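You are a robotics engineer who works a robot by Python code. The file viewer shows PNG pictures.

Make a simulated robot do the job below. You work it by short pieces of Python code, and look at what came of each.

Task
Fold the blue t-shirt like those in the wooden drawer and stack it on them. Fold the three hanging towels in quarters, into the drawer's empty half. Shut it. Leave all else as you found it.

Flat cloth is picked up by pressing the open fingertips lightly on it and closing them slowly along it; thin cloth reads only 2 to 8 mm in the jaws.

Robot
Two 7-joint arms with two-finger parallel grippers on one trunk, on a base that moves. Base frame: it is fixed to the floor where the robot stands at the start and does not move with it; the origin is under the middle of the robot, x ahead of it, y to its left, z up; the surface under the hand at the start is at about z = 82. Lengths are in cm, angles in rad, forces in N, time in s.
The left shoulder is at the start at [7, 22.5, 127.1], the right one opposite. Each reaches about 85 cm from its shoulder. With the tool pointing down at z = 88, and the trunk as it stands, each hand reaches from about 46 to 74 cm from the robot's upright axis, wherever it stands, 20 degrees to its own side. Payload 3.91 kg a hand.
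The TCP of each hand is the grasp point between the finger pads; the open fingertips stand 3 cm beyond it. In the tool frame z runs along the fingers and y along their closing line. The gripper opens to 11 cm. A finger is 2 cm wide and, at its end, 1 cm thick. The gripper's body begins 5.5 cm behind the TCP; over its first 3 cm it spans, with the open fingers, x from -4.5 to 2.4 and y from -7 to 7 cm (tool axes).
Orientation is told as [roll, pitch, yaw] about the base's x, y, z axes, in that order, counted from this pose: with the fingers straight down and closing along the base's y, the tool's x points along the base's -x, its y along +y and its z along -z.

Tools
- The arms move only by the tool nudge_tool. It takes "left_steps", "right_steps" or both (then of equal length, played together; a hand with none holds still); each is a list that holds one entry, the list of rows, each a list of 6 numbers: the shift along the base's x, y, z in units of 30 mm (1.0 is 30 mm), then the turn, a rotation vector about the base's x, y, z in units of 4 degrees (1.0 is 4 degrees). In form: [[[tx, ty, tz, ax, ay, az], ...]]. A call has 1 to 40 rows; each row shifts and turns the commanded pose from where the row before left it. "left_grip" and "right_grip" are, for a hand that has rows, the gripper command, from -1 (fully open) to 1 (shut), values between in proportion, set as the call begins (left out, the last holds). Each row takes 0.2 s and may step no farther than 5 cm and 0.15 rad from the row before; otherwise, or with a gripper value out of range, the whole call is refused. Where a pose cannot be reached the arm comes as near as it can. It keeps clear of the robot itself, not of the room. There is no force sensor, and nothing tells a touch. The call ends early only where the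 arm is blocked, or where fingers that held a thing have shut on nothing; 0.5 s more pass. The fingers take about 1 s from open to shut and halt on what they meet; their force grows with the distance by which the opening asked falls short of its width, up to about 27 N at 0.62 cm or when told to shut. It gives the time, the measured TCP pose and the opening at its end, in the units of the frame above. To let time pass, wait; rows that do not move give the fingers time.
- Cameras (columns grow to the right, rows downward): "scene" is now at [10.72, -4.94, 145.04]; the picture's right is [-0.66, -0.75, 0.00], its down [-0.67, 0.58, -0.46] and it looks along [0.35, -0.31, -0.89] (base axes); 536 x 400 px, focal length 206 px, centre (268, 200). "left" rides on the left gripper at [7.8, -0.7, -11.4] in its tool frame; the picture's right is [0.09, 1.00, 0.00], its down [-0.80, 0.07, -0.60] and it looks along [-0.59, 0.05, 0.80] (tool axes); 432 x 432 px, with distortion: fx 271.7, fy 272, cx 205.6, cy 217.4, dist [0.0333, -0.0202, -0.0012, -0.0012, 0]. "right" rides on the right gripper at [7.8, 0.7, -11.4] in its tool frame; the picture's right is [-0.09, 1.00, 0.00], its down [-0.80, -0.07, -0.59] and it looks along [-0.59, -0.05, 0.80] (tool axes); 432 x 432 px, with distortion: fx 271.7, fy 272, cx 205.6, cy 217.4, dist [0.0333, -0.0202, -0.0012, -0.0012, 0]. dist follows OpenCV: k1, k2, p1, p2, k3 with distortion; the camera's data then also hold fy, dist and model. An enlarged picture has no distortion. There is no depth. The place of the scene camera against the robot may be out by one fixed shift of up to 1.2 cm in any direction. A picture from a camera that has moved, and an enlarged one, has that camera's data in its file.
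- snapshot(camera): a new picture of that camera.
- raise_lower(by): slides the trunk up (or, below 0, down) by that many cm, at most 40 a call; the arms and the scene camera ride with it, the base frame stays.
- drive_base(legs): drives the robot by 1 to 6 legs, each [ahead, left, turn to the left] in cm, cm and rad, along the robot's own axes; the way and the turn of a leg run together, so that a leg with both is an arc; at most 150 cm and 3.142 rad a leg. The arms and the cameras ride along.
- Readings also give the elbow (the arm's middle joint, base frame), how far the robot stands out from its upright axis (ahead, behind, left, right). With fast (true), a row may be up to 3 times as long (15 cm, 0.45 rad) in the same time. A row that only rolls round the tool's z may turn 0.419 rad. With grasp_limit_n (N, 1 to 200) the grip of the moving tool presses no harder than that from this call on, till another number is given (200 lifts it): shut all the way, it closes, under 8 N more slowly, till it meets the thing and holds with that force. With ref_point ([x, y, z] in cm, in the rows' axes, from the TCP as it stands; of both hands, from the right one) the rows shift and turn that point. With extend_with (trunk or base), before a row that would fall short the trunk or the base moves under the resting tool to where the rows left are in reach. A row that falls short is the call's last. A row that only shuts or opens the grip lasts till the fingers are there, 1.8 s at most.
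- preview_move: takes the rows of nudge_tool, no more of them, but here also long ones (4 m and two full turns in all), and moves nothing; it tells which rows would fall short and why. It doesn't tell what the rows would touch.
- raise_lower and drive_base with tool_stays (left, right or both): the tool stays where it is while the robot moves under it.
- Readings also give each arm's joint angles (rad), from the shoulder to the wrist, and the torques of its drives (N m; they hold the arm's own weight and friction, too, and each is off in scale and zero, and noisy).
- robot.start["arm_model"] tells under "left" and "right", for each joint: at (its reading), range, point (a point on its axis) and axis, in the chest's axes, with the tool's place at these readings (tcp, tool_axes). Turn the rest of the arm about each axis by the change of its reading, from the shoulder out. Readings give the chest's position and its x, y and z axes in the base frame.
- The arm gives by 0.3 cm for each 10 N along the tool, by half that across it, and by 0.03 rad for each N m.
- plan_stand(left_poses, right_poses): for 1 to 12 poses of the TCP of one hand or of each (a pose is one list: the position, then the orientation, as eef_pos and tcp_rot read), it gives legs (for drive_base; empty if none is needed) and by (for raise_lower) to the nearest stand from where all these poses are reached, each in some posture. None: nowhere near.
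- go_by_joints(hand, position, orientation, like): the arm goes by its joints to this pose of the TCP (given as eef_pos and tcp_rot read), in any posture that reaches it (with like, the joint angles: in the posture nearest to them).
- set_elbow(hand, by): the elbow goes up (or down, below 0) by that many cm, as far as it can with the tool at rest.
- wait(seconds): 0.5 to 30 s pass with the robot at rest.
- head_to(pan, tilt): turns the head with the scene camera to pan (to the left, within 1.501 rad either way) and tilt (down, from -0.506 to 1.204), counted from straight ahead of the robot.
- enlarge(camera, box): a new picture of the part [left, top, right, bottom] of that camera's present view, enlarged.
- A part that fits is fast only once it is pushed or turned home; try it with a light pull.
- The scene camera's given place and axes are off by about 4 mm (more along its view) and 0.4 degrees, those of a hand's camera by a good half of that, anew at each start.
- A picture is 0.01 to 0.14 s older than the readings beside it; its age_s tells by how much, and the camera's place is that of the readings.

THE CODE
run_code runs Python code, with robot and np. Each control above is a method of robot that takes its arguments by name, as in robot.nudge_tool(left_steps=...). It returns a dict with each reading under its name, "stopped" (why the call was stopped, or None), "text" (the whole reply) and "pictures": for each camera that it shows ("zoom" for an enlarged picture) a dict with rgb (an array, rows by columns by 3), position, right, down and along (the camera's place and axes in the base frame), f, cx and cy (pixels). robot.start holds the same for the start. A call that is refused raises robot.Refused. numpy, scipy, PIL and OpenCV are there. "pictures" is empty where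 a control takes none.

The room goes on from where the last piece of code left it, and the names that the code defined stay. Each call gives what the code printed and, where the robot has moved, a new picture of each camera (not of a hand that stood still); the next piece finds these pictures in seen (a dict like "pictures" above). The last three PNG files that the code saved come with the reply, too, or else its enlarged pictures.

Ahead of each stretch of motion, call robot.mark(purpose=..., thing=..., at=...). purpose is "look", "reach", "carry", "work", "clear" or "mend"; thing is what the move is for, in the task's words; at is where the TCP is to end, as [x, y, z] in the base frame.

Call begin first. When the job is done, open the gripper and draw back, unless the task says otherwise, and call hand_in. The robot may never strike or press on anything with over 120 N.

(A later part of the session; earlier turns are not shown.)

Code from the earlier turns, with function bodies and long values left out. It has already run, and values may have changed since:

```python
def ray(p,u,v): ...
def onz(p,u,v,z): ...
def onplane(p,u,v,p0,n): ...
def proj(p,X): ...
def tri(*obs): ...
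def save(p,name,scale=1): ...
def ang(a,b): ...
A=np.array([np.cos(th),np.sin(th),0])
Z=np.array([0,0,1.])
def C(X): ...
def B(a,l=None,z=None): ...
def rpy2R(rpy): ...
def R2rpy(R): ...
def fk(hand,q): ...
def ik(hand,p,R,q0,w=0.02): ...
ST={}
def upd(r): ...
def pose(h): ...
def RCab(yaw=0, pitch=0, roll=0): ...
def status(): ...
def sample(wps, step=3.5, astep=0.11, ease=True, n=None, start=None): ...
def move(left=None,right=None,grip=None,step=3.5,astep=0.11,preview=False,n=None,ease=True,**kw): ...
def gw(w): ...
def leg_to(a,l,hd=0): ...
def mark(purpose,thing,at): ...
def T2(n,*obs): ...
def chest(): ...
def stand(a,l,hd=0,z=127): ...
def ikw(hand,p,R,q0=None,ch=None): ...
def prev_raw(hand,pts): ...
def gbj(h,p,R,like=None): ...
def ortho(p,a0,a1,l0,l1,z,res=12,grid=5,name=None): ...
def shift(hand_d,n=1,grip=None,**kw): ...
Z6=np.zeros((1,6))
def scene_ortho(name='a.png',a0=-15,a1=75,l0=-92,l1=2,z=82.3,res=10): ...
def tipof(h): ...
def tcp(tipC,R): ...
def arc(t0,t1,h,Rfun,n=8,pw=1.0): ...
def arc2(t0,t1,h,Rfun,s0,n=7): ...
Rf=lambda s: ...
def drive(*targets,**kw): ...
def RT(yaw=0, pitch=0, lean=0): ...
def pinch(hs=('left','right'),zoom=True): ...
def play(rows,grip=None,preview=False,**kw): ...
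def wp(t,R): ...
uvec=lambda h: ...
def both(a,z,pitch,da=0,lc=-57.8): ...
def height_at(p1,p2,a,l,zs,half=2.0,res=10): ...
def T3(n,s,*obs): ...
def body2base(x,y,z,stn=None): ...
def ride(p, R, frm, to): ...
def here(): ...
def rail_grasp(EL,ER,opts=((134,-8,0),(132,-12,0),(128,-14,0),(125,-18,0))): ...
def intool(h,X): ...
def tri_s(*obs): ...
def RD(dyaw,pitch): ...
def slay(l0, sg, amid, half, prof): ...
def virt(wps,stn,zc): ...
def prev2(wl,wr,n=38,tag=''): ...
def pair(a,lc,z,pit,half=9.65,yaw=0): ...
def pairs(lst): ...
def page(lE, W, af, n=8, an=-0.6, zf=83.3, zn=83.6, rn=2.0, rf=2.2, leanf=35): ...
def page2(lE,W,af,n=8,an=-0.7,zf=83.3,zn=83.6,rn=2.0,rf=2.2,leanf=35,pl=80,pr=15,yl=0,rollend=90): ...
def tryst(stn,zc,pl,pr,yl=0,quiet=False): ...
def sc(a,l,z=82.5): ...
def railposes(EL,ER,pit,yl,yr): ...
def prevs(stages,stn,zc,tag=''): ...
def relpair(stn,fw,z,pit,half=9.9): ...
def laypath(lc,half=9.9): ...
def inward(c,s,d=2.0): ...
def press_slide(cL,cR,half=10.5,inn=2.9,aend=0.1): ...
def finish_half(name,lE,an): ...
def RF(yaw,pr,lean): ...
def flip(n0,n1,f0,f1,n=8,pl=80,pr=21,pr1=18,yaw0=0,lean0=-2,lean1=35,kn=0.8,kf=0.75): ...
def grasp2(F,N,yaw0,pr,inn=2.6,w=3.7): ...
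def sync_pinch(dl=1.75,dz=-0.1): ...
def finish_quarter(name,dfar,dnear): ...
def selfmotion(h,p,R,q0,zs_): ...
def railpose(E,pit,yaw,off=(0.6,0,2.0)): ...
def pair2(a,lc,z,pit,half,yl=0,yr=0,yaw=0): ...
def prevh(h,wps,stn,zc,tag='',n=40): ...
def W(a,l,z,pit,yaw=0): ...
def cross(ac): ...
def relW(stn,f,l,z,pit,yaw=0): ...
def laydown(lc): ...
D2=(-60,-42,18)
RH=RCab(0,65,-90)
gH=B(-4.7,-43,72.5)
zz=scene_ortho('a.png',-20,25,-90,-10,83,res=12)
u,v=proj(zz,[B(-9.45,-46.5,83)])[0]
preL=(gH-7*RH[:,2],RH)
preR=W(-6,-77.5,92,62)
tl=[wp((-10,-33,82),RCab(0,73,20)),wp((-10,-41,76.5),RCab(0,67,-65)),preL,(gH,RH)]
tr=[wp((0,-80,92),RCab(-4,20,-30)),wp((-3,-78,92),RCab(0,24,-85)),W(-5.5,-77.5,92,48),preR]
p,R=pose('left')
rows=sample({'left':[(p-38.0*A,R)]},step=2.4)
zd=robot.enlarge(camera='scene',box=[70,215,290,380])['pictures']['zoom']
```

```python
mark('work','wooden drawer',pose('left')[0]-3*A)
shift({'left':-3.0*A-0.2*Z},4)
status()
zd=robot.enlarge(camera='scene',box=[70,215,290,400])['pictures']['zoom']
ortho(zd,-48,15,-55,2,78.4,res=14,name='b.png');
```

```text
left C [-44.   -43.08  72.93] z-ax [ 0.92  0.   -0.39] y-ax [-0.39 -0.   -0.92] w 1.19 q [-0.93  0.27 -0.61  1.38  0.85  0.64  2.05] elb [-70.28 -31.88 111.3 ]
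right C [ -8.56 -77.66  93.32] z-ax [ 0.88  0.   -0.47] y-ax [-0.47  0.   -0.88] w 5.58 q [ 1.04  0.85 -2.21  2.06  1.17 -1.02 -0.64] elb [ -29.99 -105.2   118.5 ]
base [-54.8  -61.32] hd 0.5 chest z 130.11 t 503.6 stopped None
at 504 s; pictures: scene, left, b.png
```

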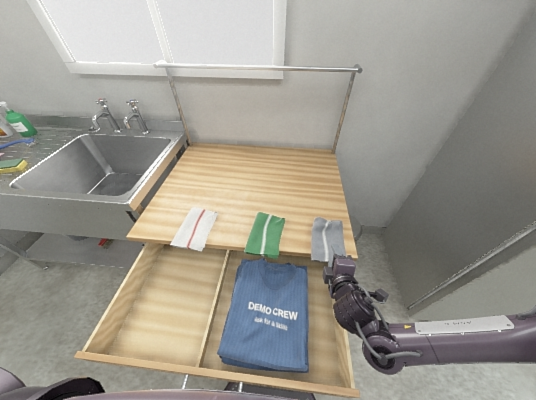

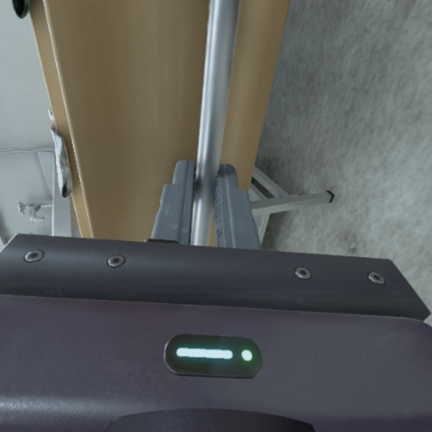

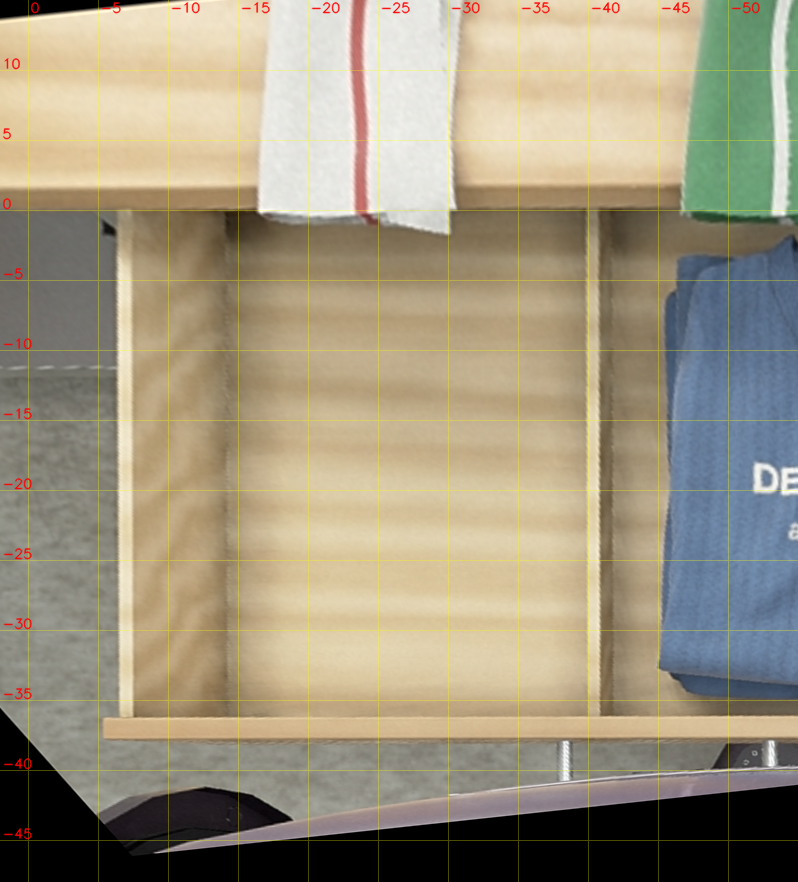

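```python
mark('clear','wooden drawer',pose('left')[0]-2*A+7*Z)
play({'left':Z6},grip={'left':gw(5.6)})
tl=tipof('left');print(tl)
gl=[W(-45.2,-42,74.5,60,-6),W(-44,-41.5,82,56,-10),W(-32,-45,87,60,-5),W(-16,-52,85,72),W(-7,-53.5,83.2,80)]
gr=[preR,preR,W(-6.5,-77.5,90,66),W(-7,-77.5,86,74),W(-7,-77.5,83.4,80)]
rows=sample({'left':gl,'right':gr},step=3.6,astep=0.12)
if 'every row' in play(rows,preview=True)['text']:
    mark('reach','green towel',gl[-1][0])
    play(rows)
    status()
    pl_=robot.snapshot(camera='left')['pictures']['left'];save(pl_,'a.png',2)
    pr_=robot.snapshot(camera='right')['pictures']['right'];save(pr_,'b.png',2)
    zz=scene_ortho('c.png',-12,22,-90,-42,82.5,res=18)
```

```text
[-42.96 -43.12  71.1 ]
every row is in reach
left C [ -9.95 -53.55  83.61] z-ax [ 0.98  0.01 -0.17] y-ax [-0.17  0.01 -0.98] w 5.61 q [-0.2   0.21 -0.86  1.5   0.87  0.08  1.84] elb [-52.62 -33.94 100.9 ]
right C [-10.01 -77.47  83.94] z-ax [ 0.98  0.   -0.18] y-ax [-0.18 -0.   -0.98] w 5.58 q [ 0.4   0.63 -1.78  1.5   1.39 -0.45 -0.78] elb [-37.99 -99.69 106.6 ]
base [-54.81 -61.32] hd 0.5 chest z 130.18 t 509.3 stopped None
at 509 s; pictures: scene, right, left, a.png, b.png, c.png
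```

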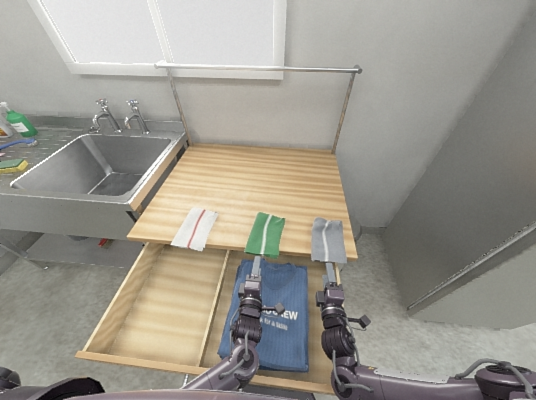

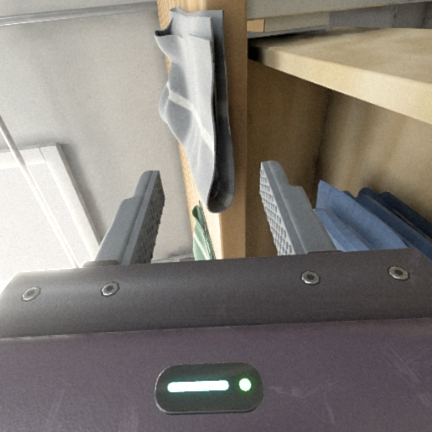

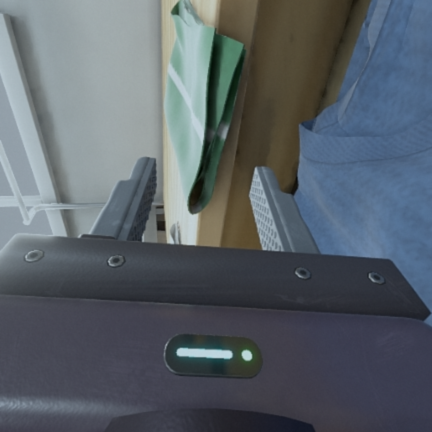

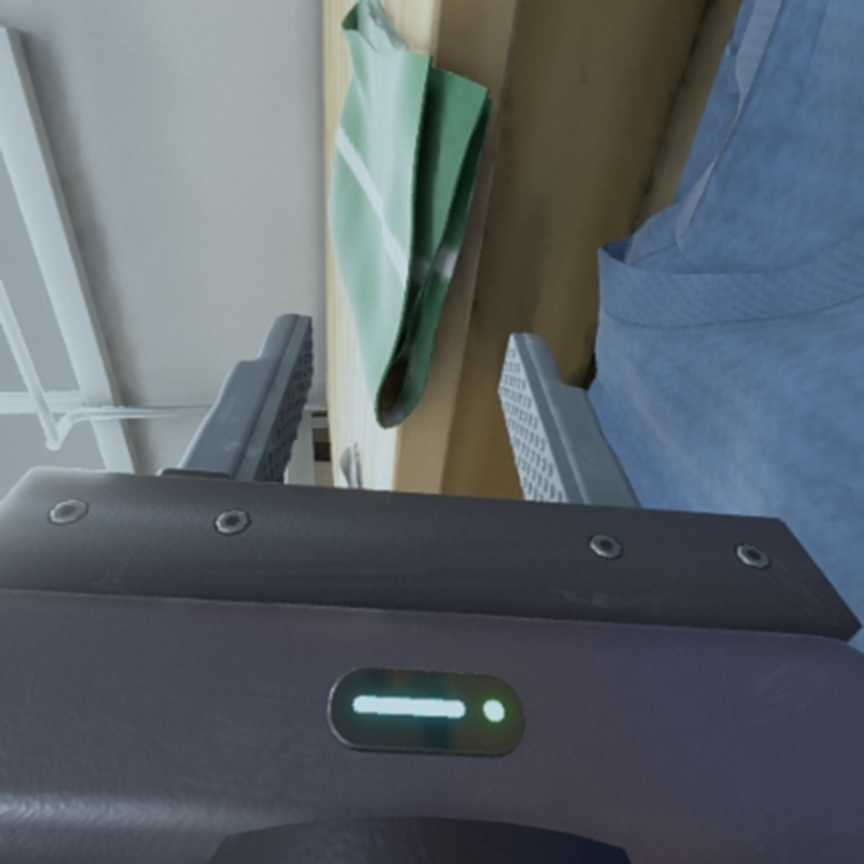

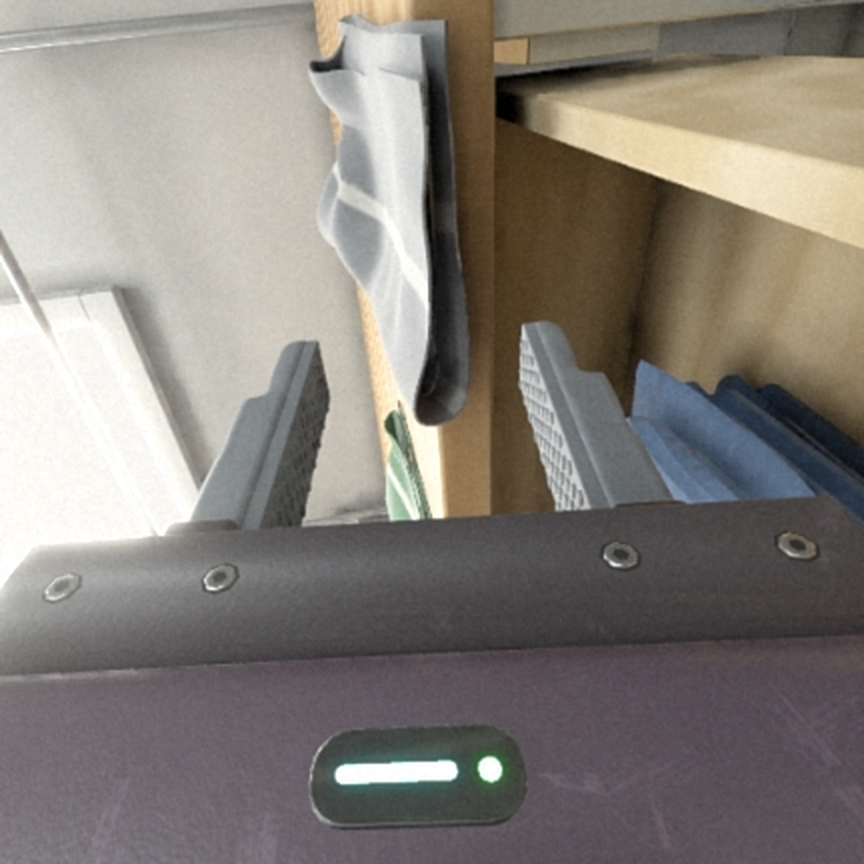

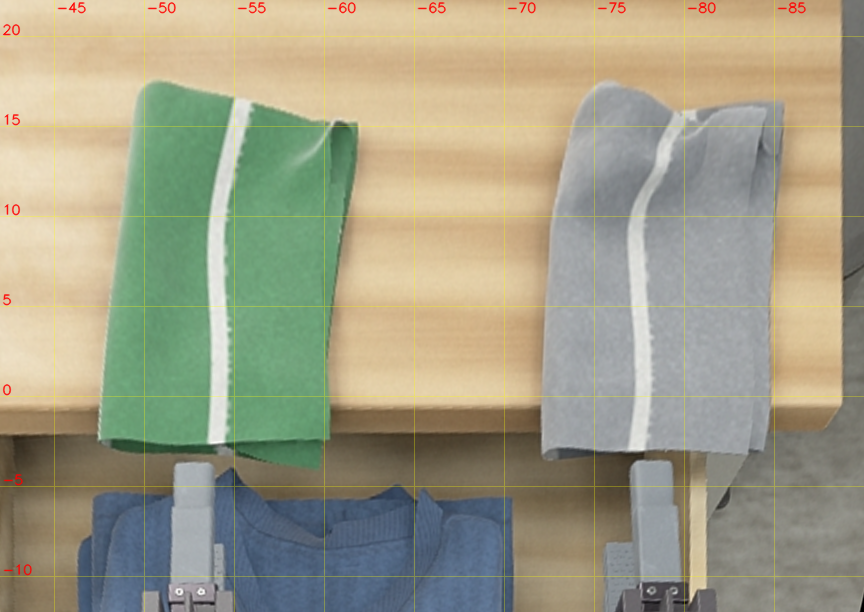

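```python
print('collar',tri_s((pl_,600,245,2),sc(-4.0,-54.8)))
print('green stripe top',tri_s((pl_,407,275,2),sc(-2.6,-54.1)),'bottom',tri_s((pl_,452,262,2),sc(-3.1,-54.5)))
print('grey stripe top',tri_s((pr_,430,305,2),sc(-3.0,-77.4)))
gl=[W(-4.6,-53.6,82.6,80),W(-0.78,-53.6,82.2,80)];gr=[W(-4.6,-77.9,82.6,80),W(-0.78,-77.9,82.1,80)]
rows=sample({'left':gl,'right':gr},step=1.3)
if 'every row' in play(rows,preview=True)['text']:
    mark('reach','green towel',gl[-1][0])
    play(rows)
    print(tipof('left'),tipof('right'))
    a=robot.enlarge(camera='left',box=[110,60,310,260])['pictures']['zoom'];save(a,'a.png',1.5)
    a=robot.enlarge(camera='right',box=[110,60,310,260])['pictures']['zoom'];save(a,'b.png',1.5)
```

```text
collar (array([  0.91, -54.16,  73.44]), array([0.11, 0.11]))
green stripe top (array([ -2.59, -54.14,  82.51]), array([0.04, 0.04])) bottom (array([ -2.13, -54.42,  80.8 ]), array([0.08, 0.08]))
grey stripe top (array([ -2.88, -77.38,  82.11]), array([0.13, 0.13]))
every row is in reach
[ -0.84 -53.59  82.22] [ -0.74 -77.96  82.08]
at 511 s; pictures: scene, right, left, a.png, b.png
```

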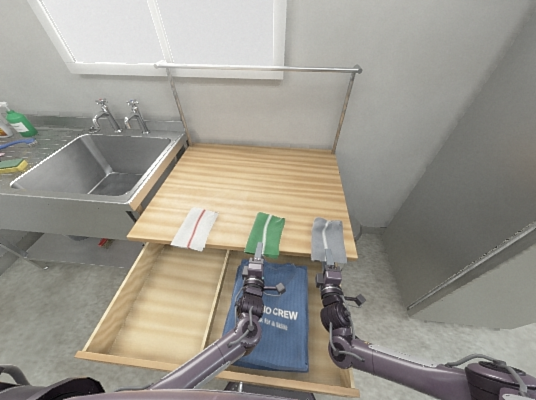

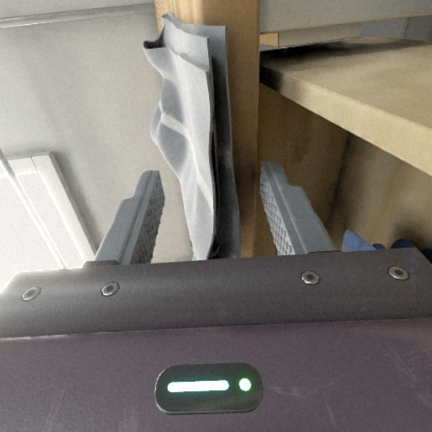

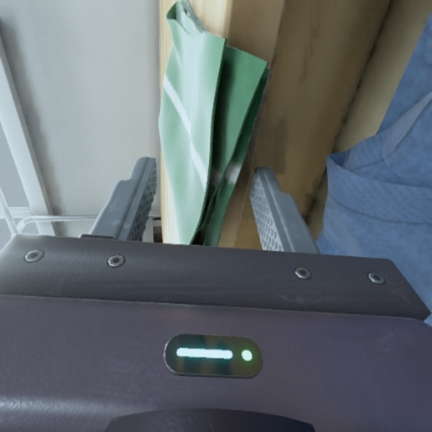

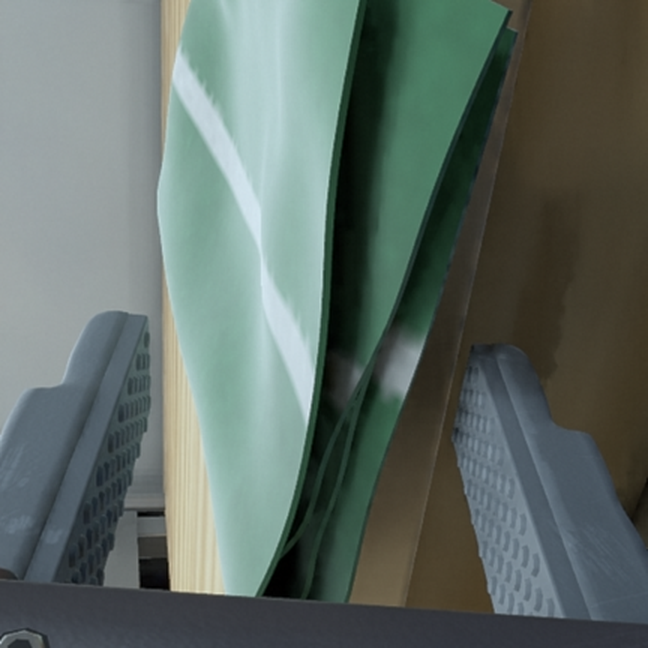

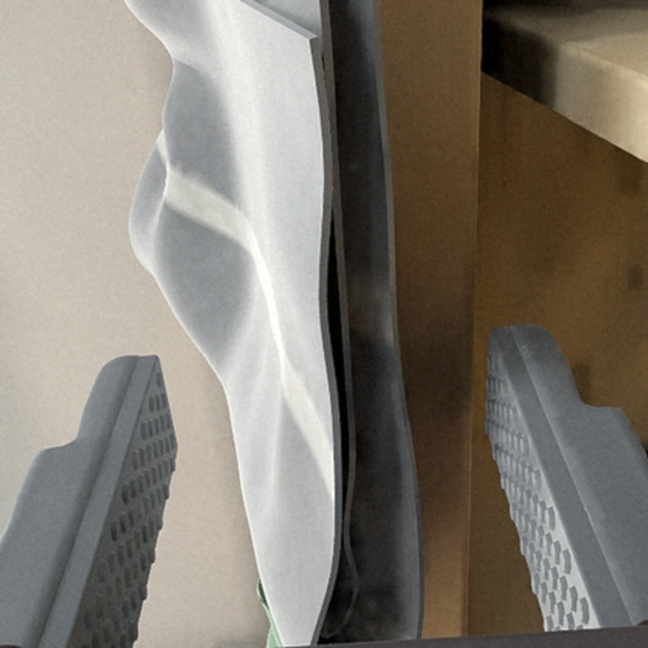

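```python
play({'left':Z6,'right':Z6},grip={'left':1,'right':1},grasp_limit_n=200)
print(tipof('left'),tipof('right'),ST['left_width'],ST['right_width'])
a=robot.enlarge(camera='left',box=[140,90,280,230])['pictures']['zoom'];save(a,'a.png',2)
a=robot.enlarge(camera='right',box=[140,90,280,230])['pictures']['zoom'];save(a,'b.png',2)
```

```text
[ -0.76 -53.61  82.31] [ -0.66 -77.99  82.3 ] 0.44 0.44
at 512 s; pictures: scene, right, left, a.png, b.png
```

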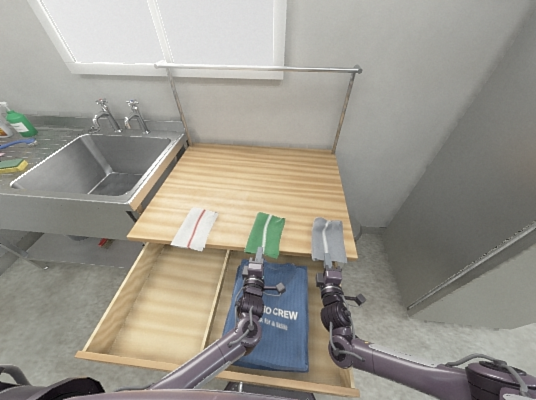

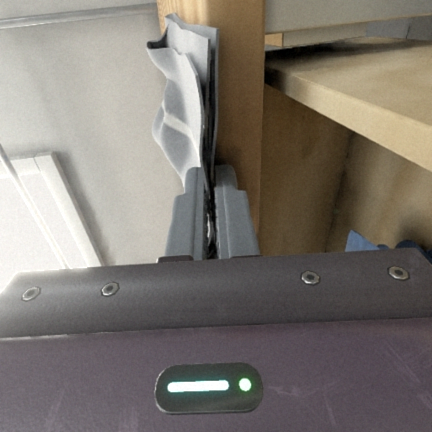

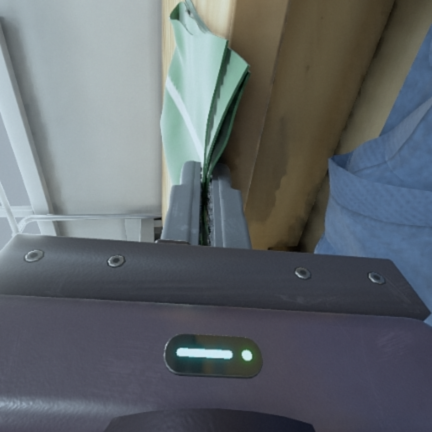

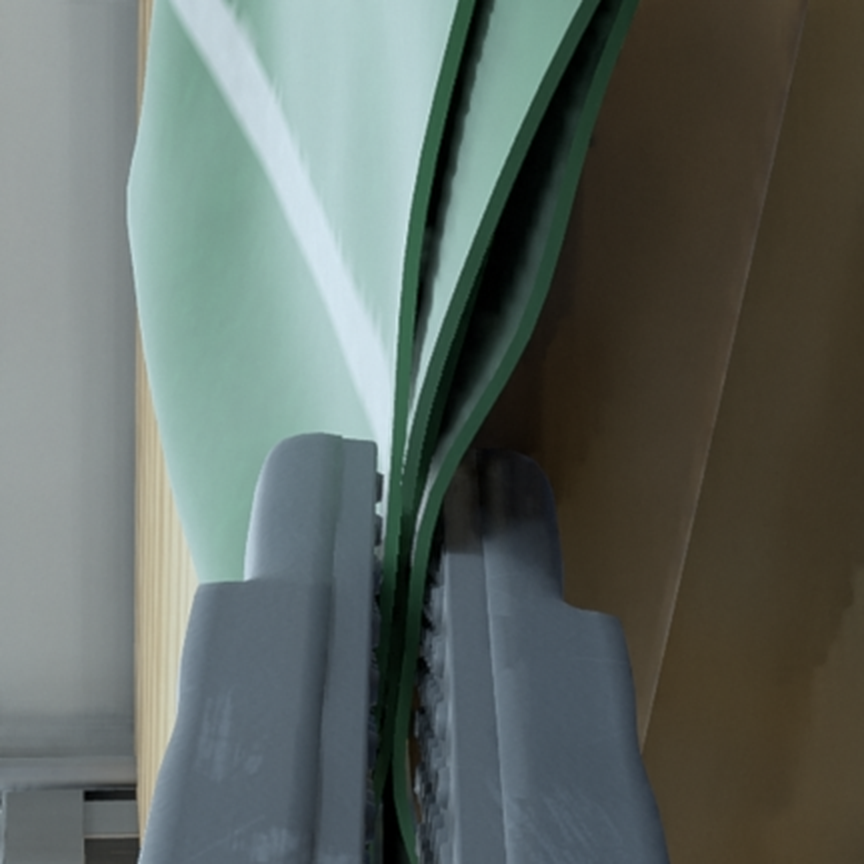

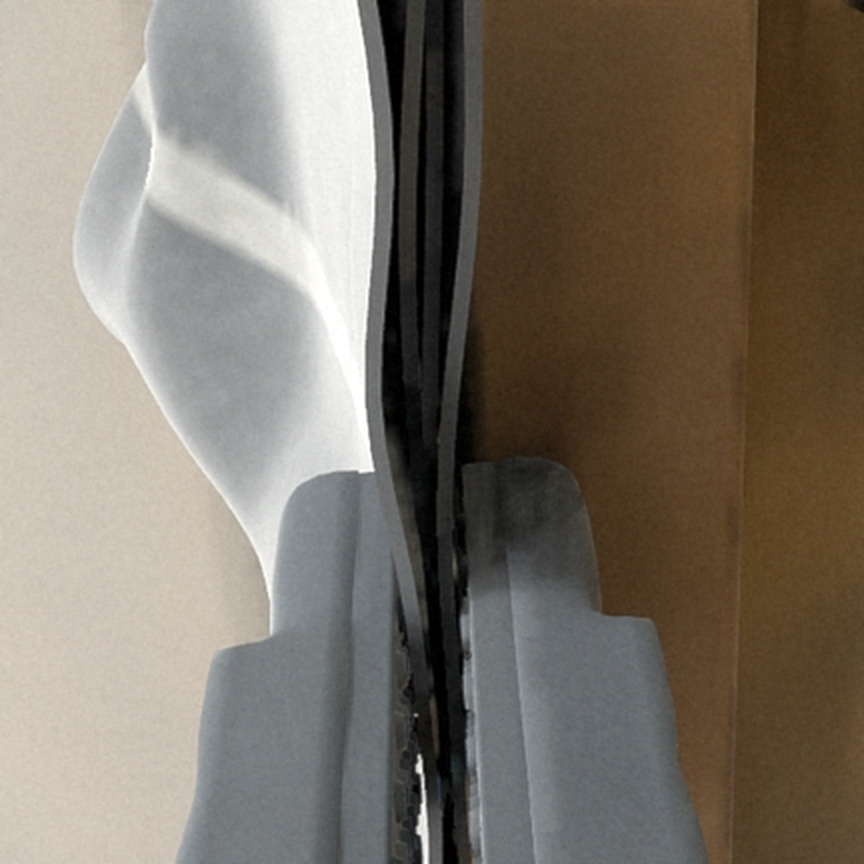

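```python
h0=here()
for f_,pit in ((60,40),(58,48),(56,55)):
    hL=relW(h0,f_,9,104.5,pit);hR=relW(h0,f_-1,-25,104.5,pit)
    gl=[W(-0.8,-53.5,88,68),W(1,-53,96,(pit+58)/2),hL];gr=[W(-0.8,-78.3,88,68),W(0.8,-81,96,(pit+58)/2),hR]
    rows=sample({'left':gl,'right':gr},step=2.8,astep=0.1);print(f_,pit,len(rows['left']),end=' ');play(rows,preview=True)
    hR2=relW(D2,f_-1,-25,104.5,pit)
    wl=[W(-5,-15.3,96,38,6)]+laydown(-15.3)+[W(-14,-22,80,60),W(-7,-25.5,82.6,80),W(-0.8,-25.5,82.1,80),W(-1,-26,92,58),W(-4,-29,101,45)]+laydown(-29.8)
    prev2(gl+virt(wl,D2,130),gr+virt([hR2]*len(wl),D2,130),n=40,tag='L')
    wr=[W(-20,-28,100,42,55)]+cross(-28)
    prev2(gl+virt([relW(D2,45,34,92,60)]*(len(wr)+1),D2,130),gr+virt([hR2]+wr,D2,130),n=40,tag='R')
```

```text
60 40 11 every row is in reach
L 21 every row is in reach
R 21 every row is in reach
58 48 11 every row is in reach
L 40 every row is in reach
R 21 every row is in reach
56 55 11 every row is in reach
L 21 every row is in reach
R 39 every row is in reach
at 512 s; pictures: scene
```

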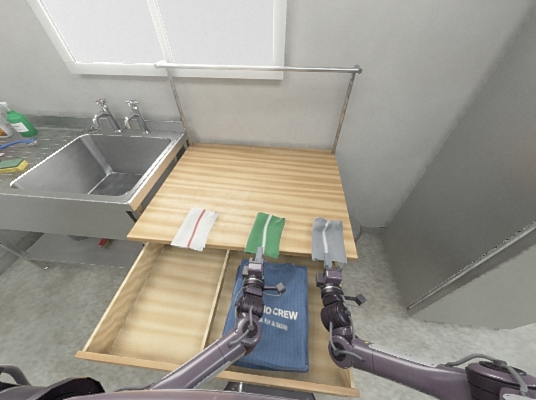

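```python
f_,pit=60,40
hL=relW(h0,f_,9,104.5,pit);hR=relW(h0,f_-1,-25,104.5,pit)
gl=[W(-0.8,-53.5,88,68),W(1,-53,96,49),hL];gr=[W(-0.8,-78.3,88,68),W(0.8,-81,96,49),hR]
rows=sample({'left':gl,'right':gr},step=2.2,astep=0.08)
if 'every row' in play(rows,preview=True)['text']:
    mark('carry','green towel',hL[0])
    play(rows)
    status()
    z_=robot.enlarge(camera='scene',box=[220,150,400,285])['pictures']['zoom'];save(z_,'a.png',2)
```

```text
every row is in reach
left C [  3.2  -51.83 106.72] z-ax [ 0.64  0.01 -0.77] y-ax [-0.77 -0.01 -0.64] w 0.44 q [ 0.5   0.19 -0.72  1.85  0.97 -1.58  1.35] elb [-32.4  -34.35 104.7 ]
right C [  2.45 -85.73 106.56] z-ax [ 0.64  0.01 -0.77] y-ax [-0.77 -0.01 -0.64] w 0.44 q [ 0.75  0.91 -0.6   1.93 -1.33 -0.8   0.47] elb [ -33.1  -106.59  117.  ]
base [-54.81 -61.32] hd 0.5 chest z 130.1 t 516.0 stopped None
at 516 s; pictures: scene, right, left, a.png
```

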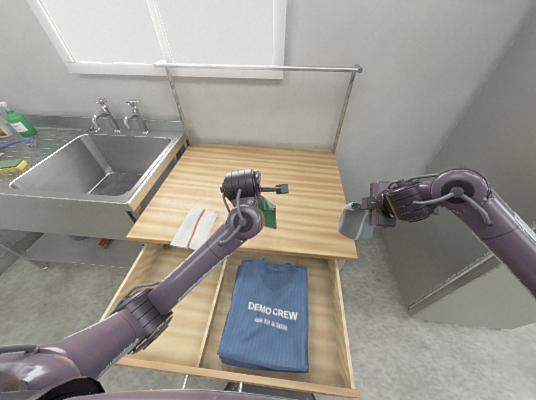

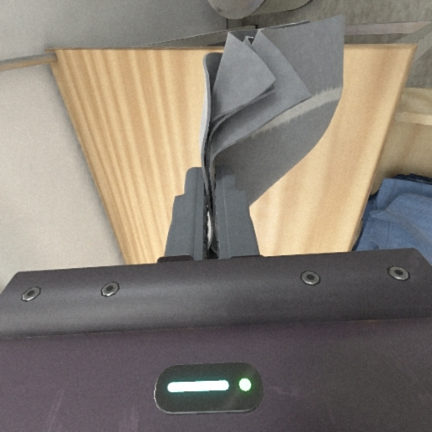

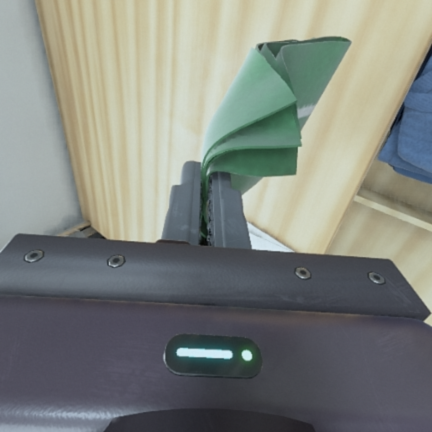

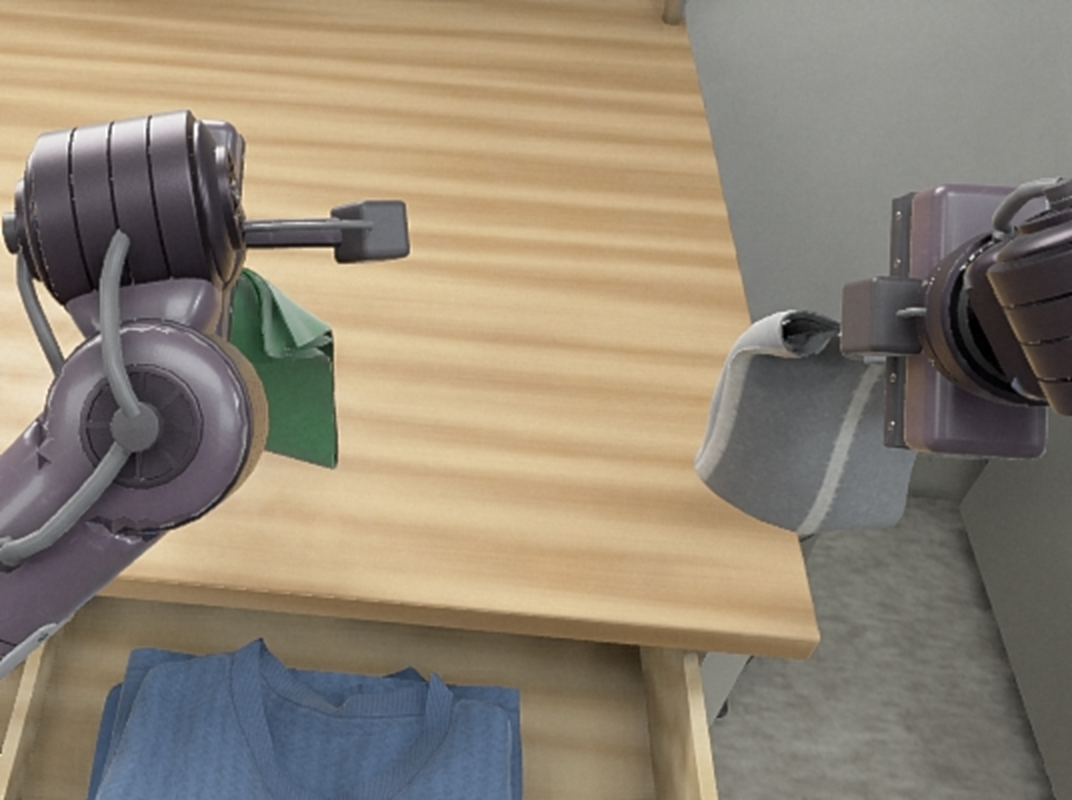

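```python
mark('carry','green towel',B(-7.5,-15,106.7))
drive(D2)
status();print(tipof('left'),tipof('right'))
pl_=robot.snapshot(camera='left')['pictures']['left'];save(pl_,'a.png',2)
```

```text
left C [ -7.53 -15.46 106.73] z-ax [ 0.61  0.19 -0.77] y-ax [-0.73 -0.24 -0.64] w 0.44 q [ 0.5   0.19 -0.72  1.85  0.97 -1.58  1.35] elb [-46.64  -9.52 104.7 ]
right C [  1.92 -48.1  106.6 ] z-ax [ 0.61  0.2  -0.77] y-ax [-0.73 -0.24 -0.64] w 0.44 q [ 0.75  0.91 -0.6   1.93 -1.33 -0.8   0.47] elb [-25.74 -78.62 117.  ]
base [-59.72 -41.97] hd 17.7 chest z 130.11 t 518.3 stopped None
[ -5.71 -14.88 104.42] [  3.75 -47.51 104.3 ]
at 518 s; pictures: scene, right, left, a.png
```

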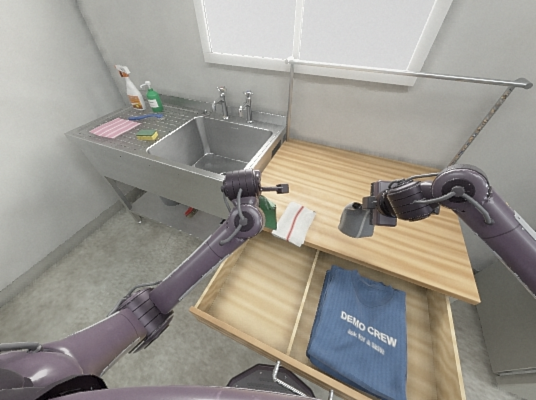

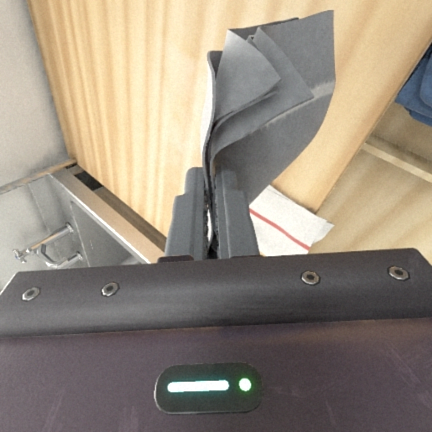

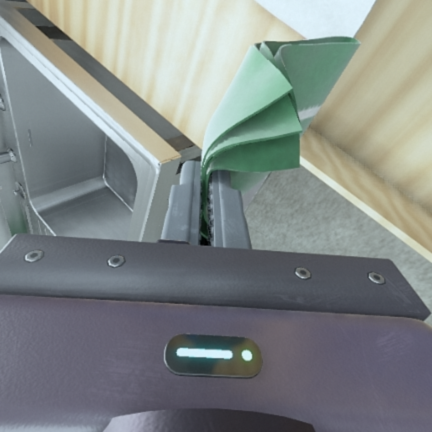

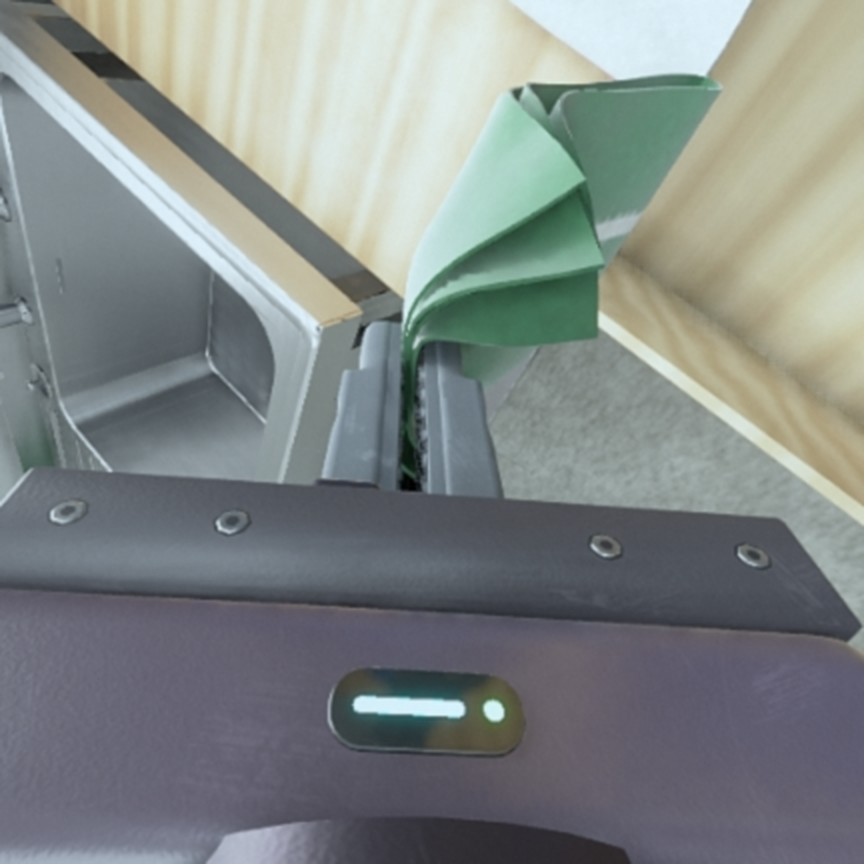

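```python
z_=robot.enlarge(camera='scene',box=[245,180,305,240])['pictures']['zoom'];save(z_,'a.png',2)
```

```text
at 520 s; pictures: a.png
```

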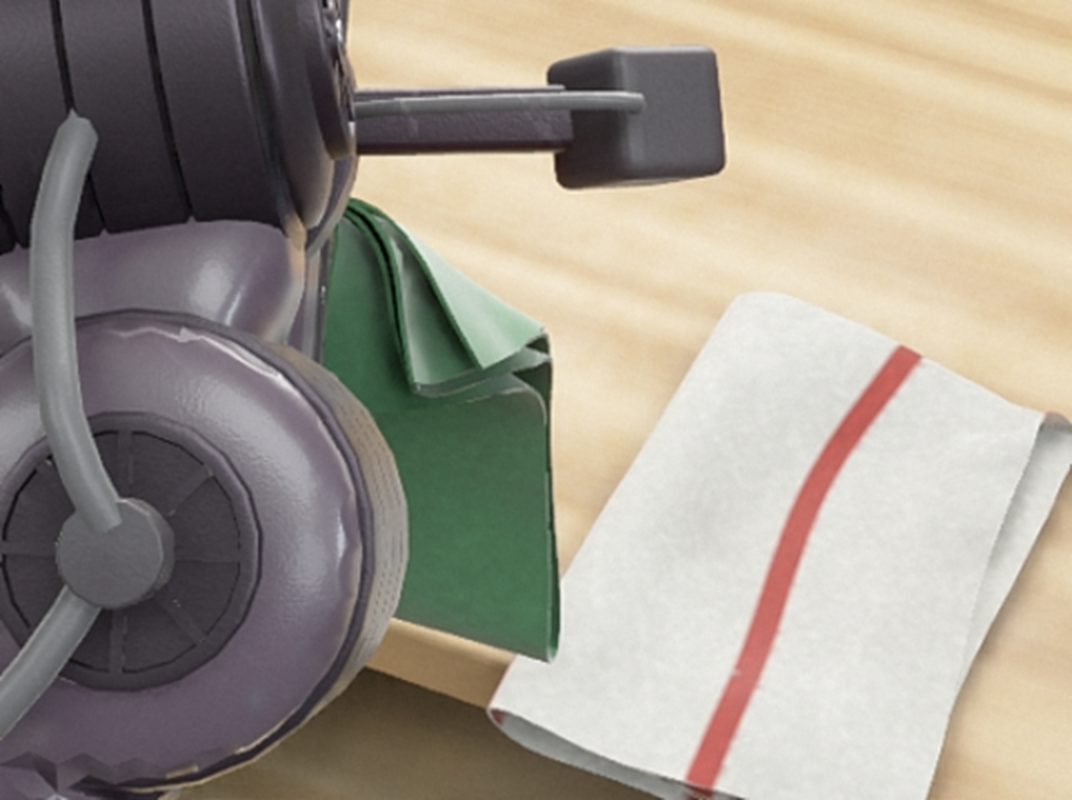

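```python
pl_=robot.snapshot(camera='left')['pictures']['left'];save(pl_,'a.png',2)
print('tips',tipof('left'))
T2('far right corner',(z_,552,660),(pl_,720,87))
T2('top layer corner',(z_,481,369),(pl_,585,179))
T2('mid corner',(z_,412,388),(pl_,602,266))
T2('low corner',(z_,415,398),(pl_,597,337))
T2('bend at right edge',(z_,542,330),(pl_,510,92));
```

```text
tips [ -5.71 -14.88 104.42]
far right corner [ -5.87 -22.27  91.16] [0.02 0.02]
top layer corner [ -7.33 -20.93 103.44] [0.18 0.18]
mid corner [ -8.75 -19.79 103.72] [0.16 0.16]
low corner [-10.02 -19.94 105.4 ] [0.46 0.46]
bend at right edge [ -3.55 -20.95 101.06] [0.14 0.14]
at 520 s; pictures: a.png
```

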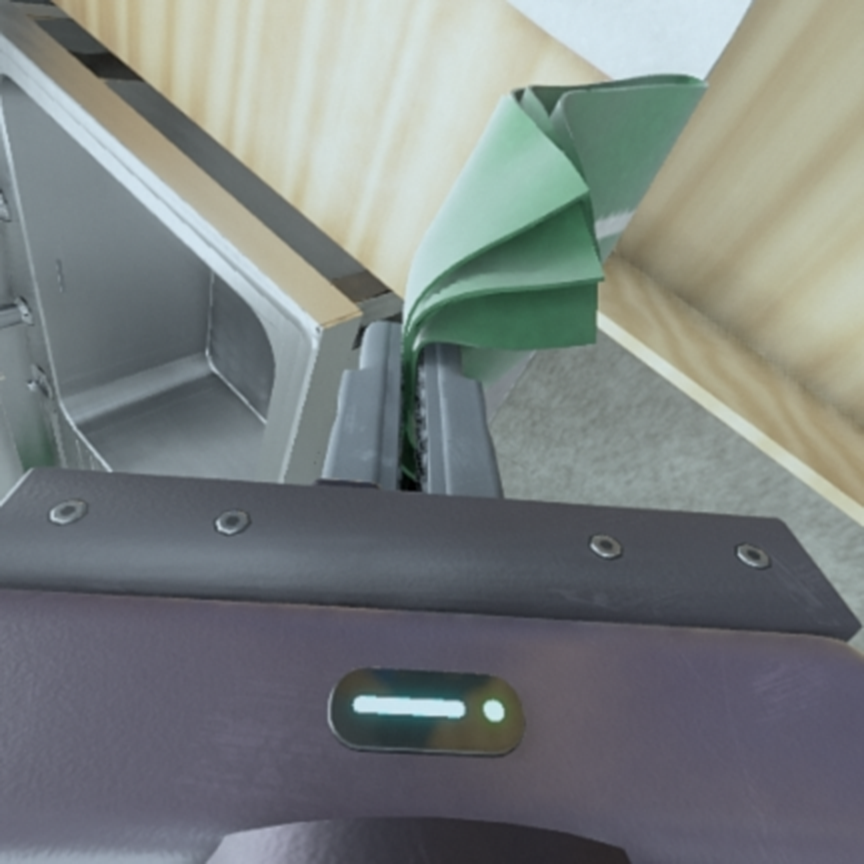

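```python
t_=tipof('left');c_,s_=np.cos(np.radians(17.7)),np.sin(np.radians(17.7))
def relh(X,t_=t_): d=X-t_;return np.array([d[0]*c_+d[1]*s_,-d[0]*s_+d[1]*c_,d[2]]).round(1)
for z in(87,88.5,90):
    print(z,'stripe end',relh(C(onz(pl_,312,114,z))),'left part',relh(C(onz(pl_,247,190,z))))
pr_=robot.snapshot(camera='right')['pictures']['right'];save(pr_,'b.png',2)
z2=robot.enlarge(camera='scene',box=[330,185,400,245])['pictures']['zoom'];save(z2,'a.png',2)
```

```text
87 stripe end [  0.7  -0.7 -17.4] left part [  6.   10.5 -17.4]
88.5 stripe end [  0.2  -1.1 -15.9] left part [  5.2   9.6 -15.9]
90 stripe end [ -0.3  -1.4 -14.4] left part [  4.5   8.6 -14.4]
at 520 s; pictures: b.png, a.png
```

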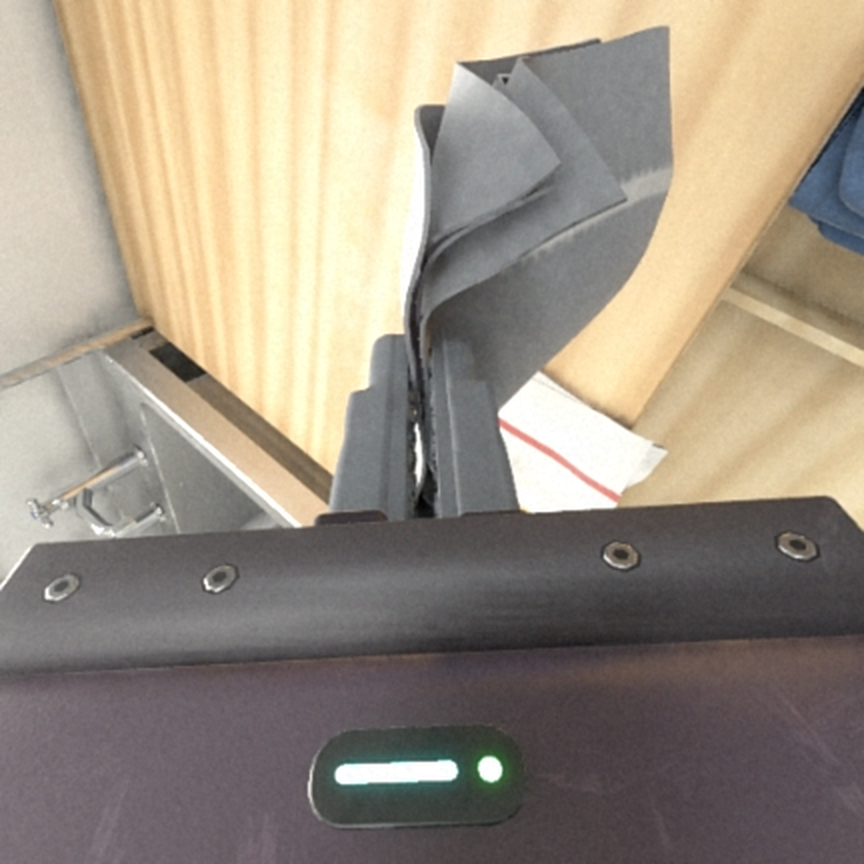

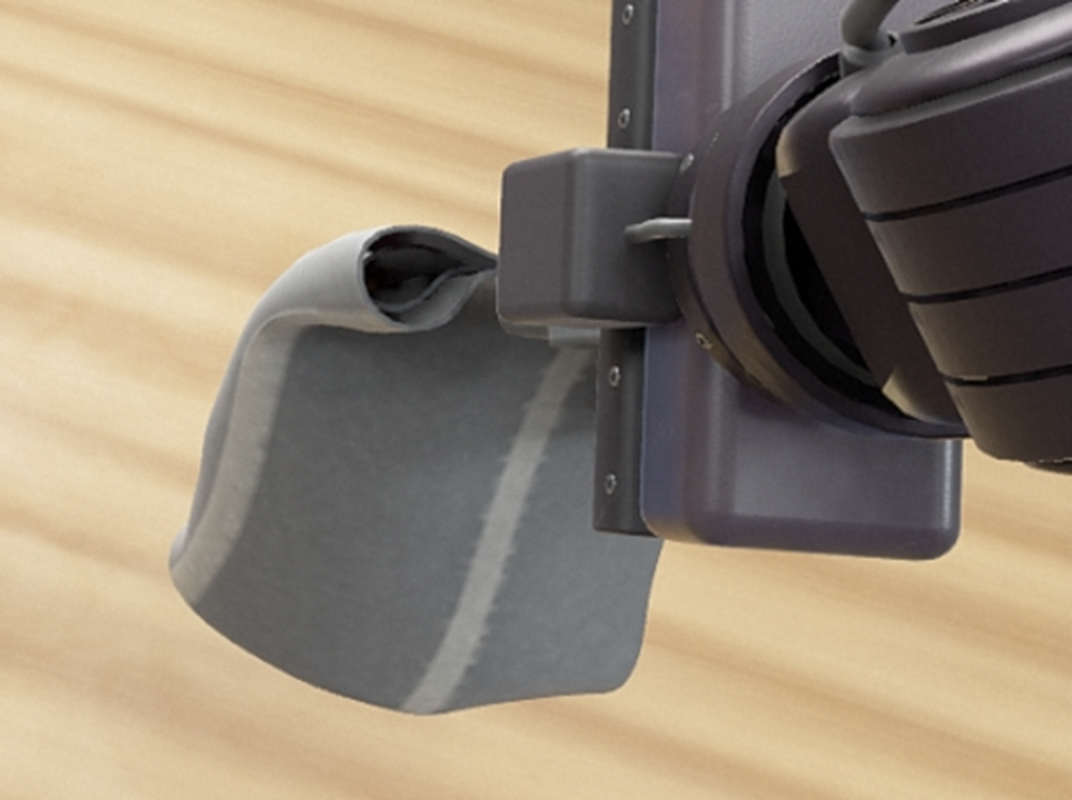

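```python
gl=[W(-7.5,-15.3,95,46,6),W(-7.6,-15.8,87.2,52),W(-11.2,-16.8,84,53),W(-17.5,-18.3,77.3,54)]
rows=sample({'left':gl},step=2.4,astep=0.08)
if 'every row' in play(rows,preview=True)['text']:
    mark('carry','green towel',gl[-1][0])
    play(rows)
    print(tipof('left'),ST['left_width'],ST['stopped'])
    pl_=robot.snapshot(camera='left')['pictures']['left'];save(pl_,'a.png',2)
    z_=robot.enlarge(camera='scene',box=[200,215,330,312])['pictures']['zoom'];save(z_,'b.png',2)
```

```text
every row is in reach
[-17.51 -18.4   77.32] 0.44 None
at 524 s; pictures: scene, left, a.png, b.png
```

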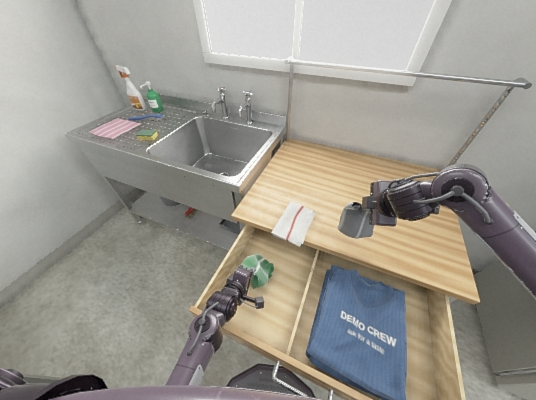

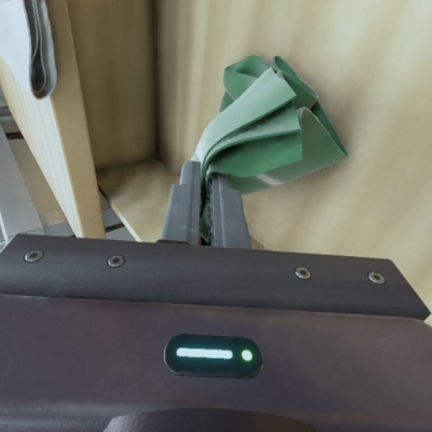

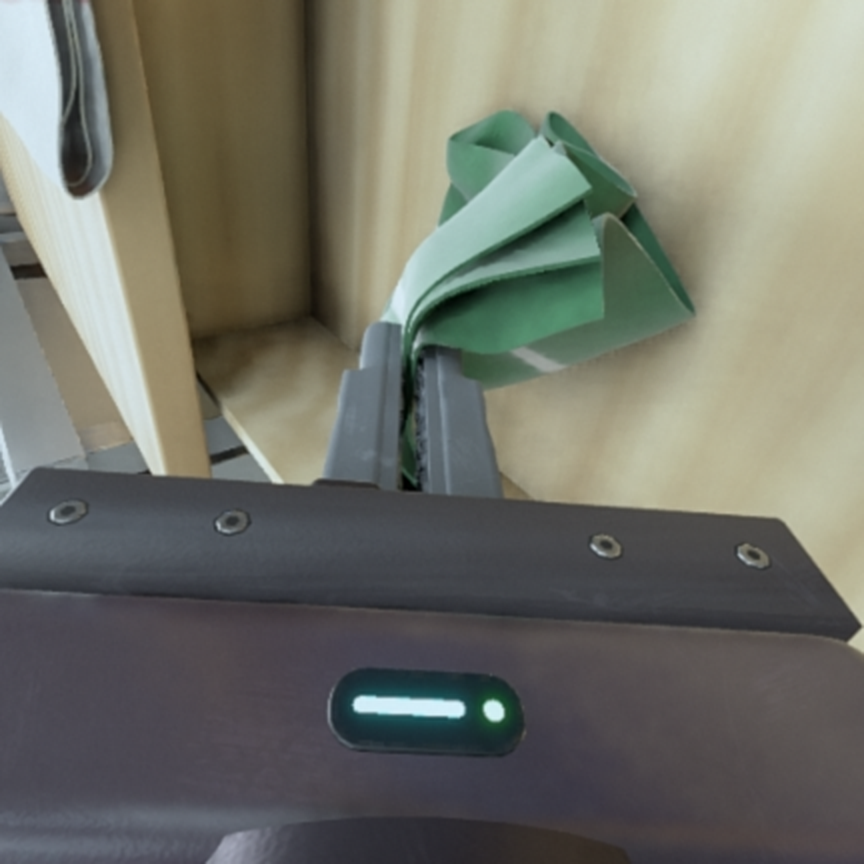

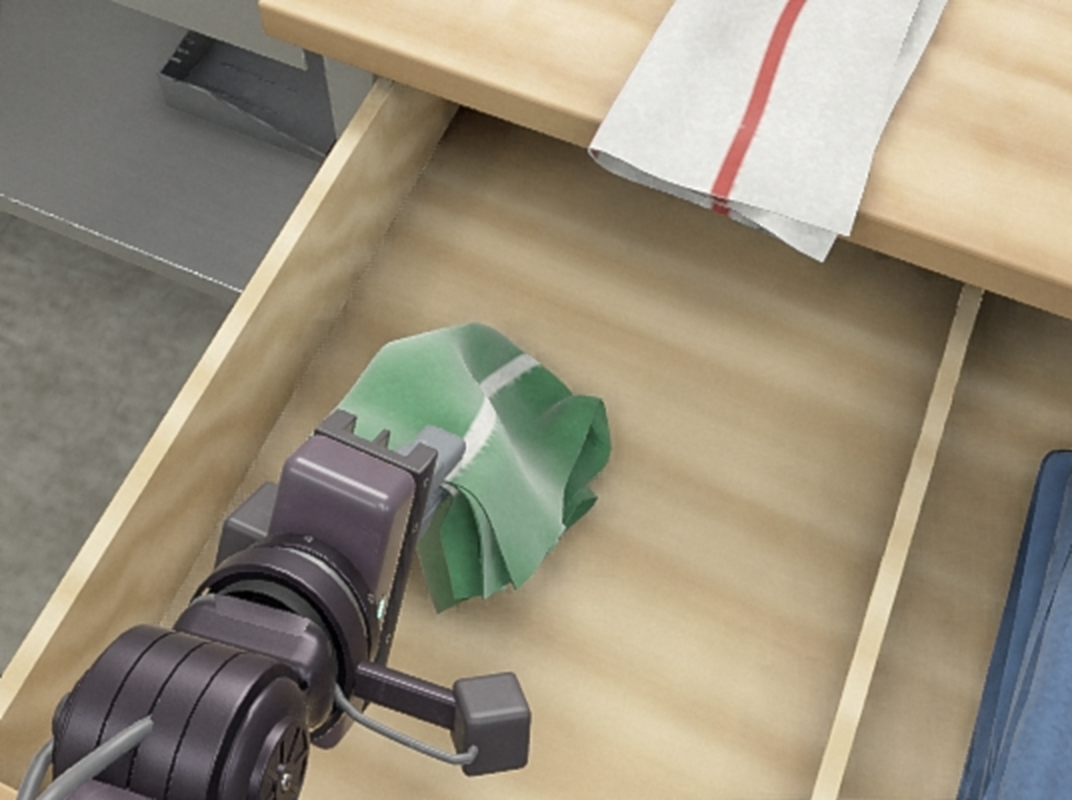

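```python
status()
g1=[W(-18.5,-16.8,82,32),W(-17.5,-15.5,83,0)]
for pe,yw in ((-28,0),(-20,0),(-28,15)):
    g2=[W(-16.5,-15.3,77,pe*0.6,yw),W(-17.3,-15.3,70,pe,yw),W(-13.5,-15.3,73,pe,yw)]
    rows=sample({'left':g1+g2},step=2.4,astep=0.12);print(pe,yw,len(rows['left']),end=' ');play(rows,preview=True)
```

```text
left C [-19.93 -18.4   79.09] z-ax [ 0.81 -0.   -0.59] y-ax [-0.59 -0.   -0.81] w 0.44 q [-0.42 -0.07 -0.12  1.7  -0.12 -0.37  1.39] elb [-69.24 -23.72 102.  ]
right C [  1.97 -48.2  106.57] z-ax [ 0.61  0.2  -0.77] y-ax [-0.73 -0.24 -0.64] w 0.44 q [ 0.75  0.9  -0.61  1.92 -1.32 -0.8   0.47] elb [-25.69 -78.53 117.  ]
base [-59.72 -41.99] hd 17.7 chest z 130.09 t 524.0 stopped None
-28 0 18 left hand would fall short: row 15, 16, 17 (row 15: the arm is stretched; short by 0.4 cm and 0.017 rad; the last pose is in reach with the trunk moved by -15.0 cm; with extend_with the robot looks for a place from which the rows are in reach)
-20 0 18 every row is in reach
-28 15 19 left hand would fall short: row 16, 17, 18 (row 16: the arm is stretched; short by 0.4 cm and 0.017 rad; the last pose is in reach with the trunk moved by -15.0 cm; with extend_with the robot looks for a place from which the rows are in reach)
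at 524 s; pictures: scene
```

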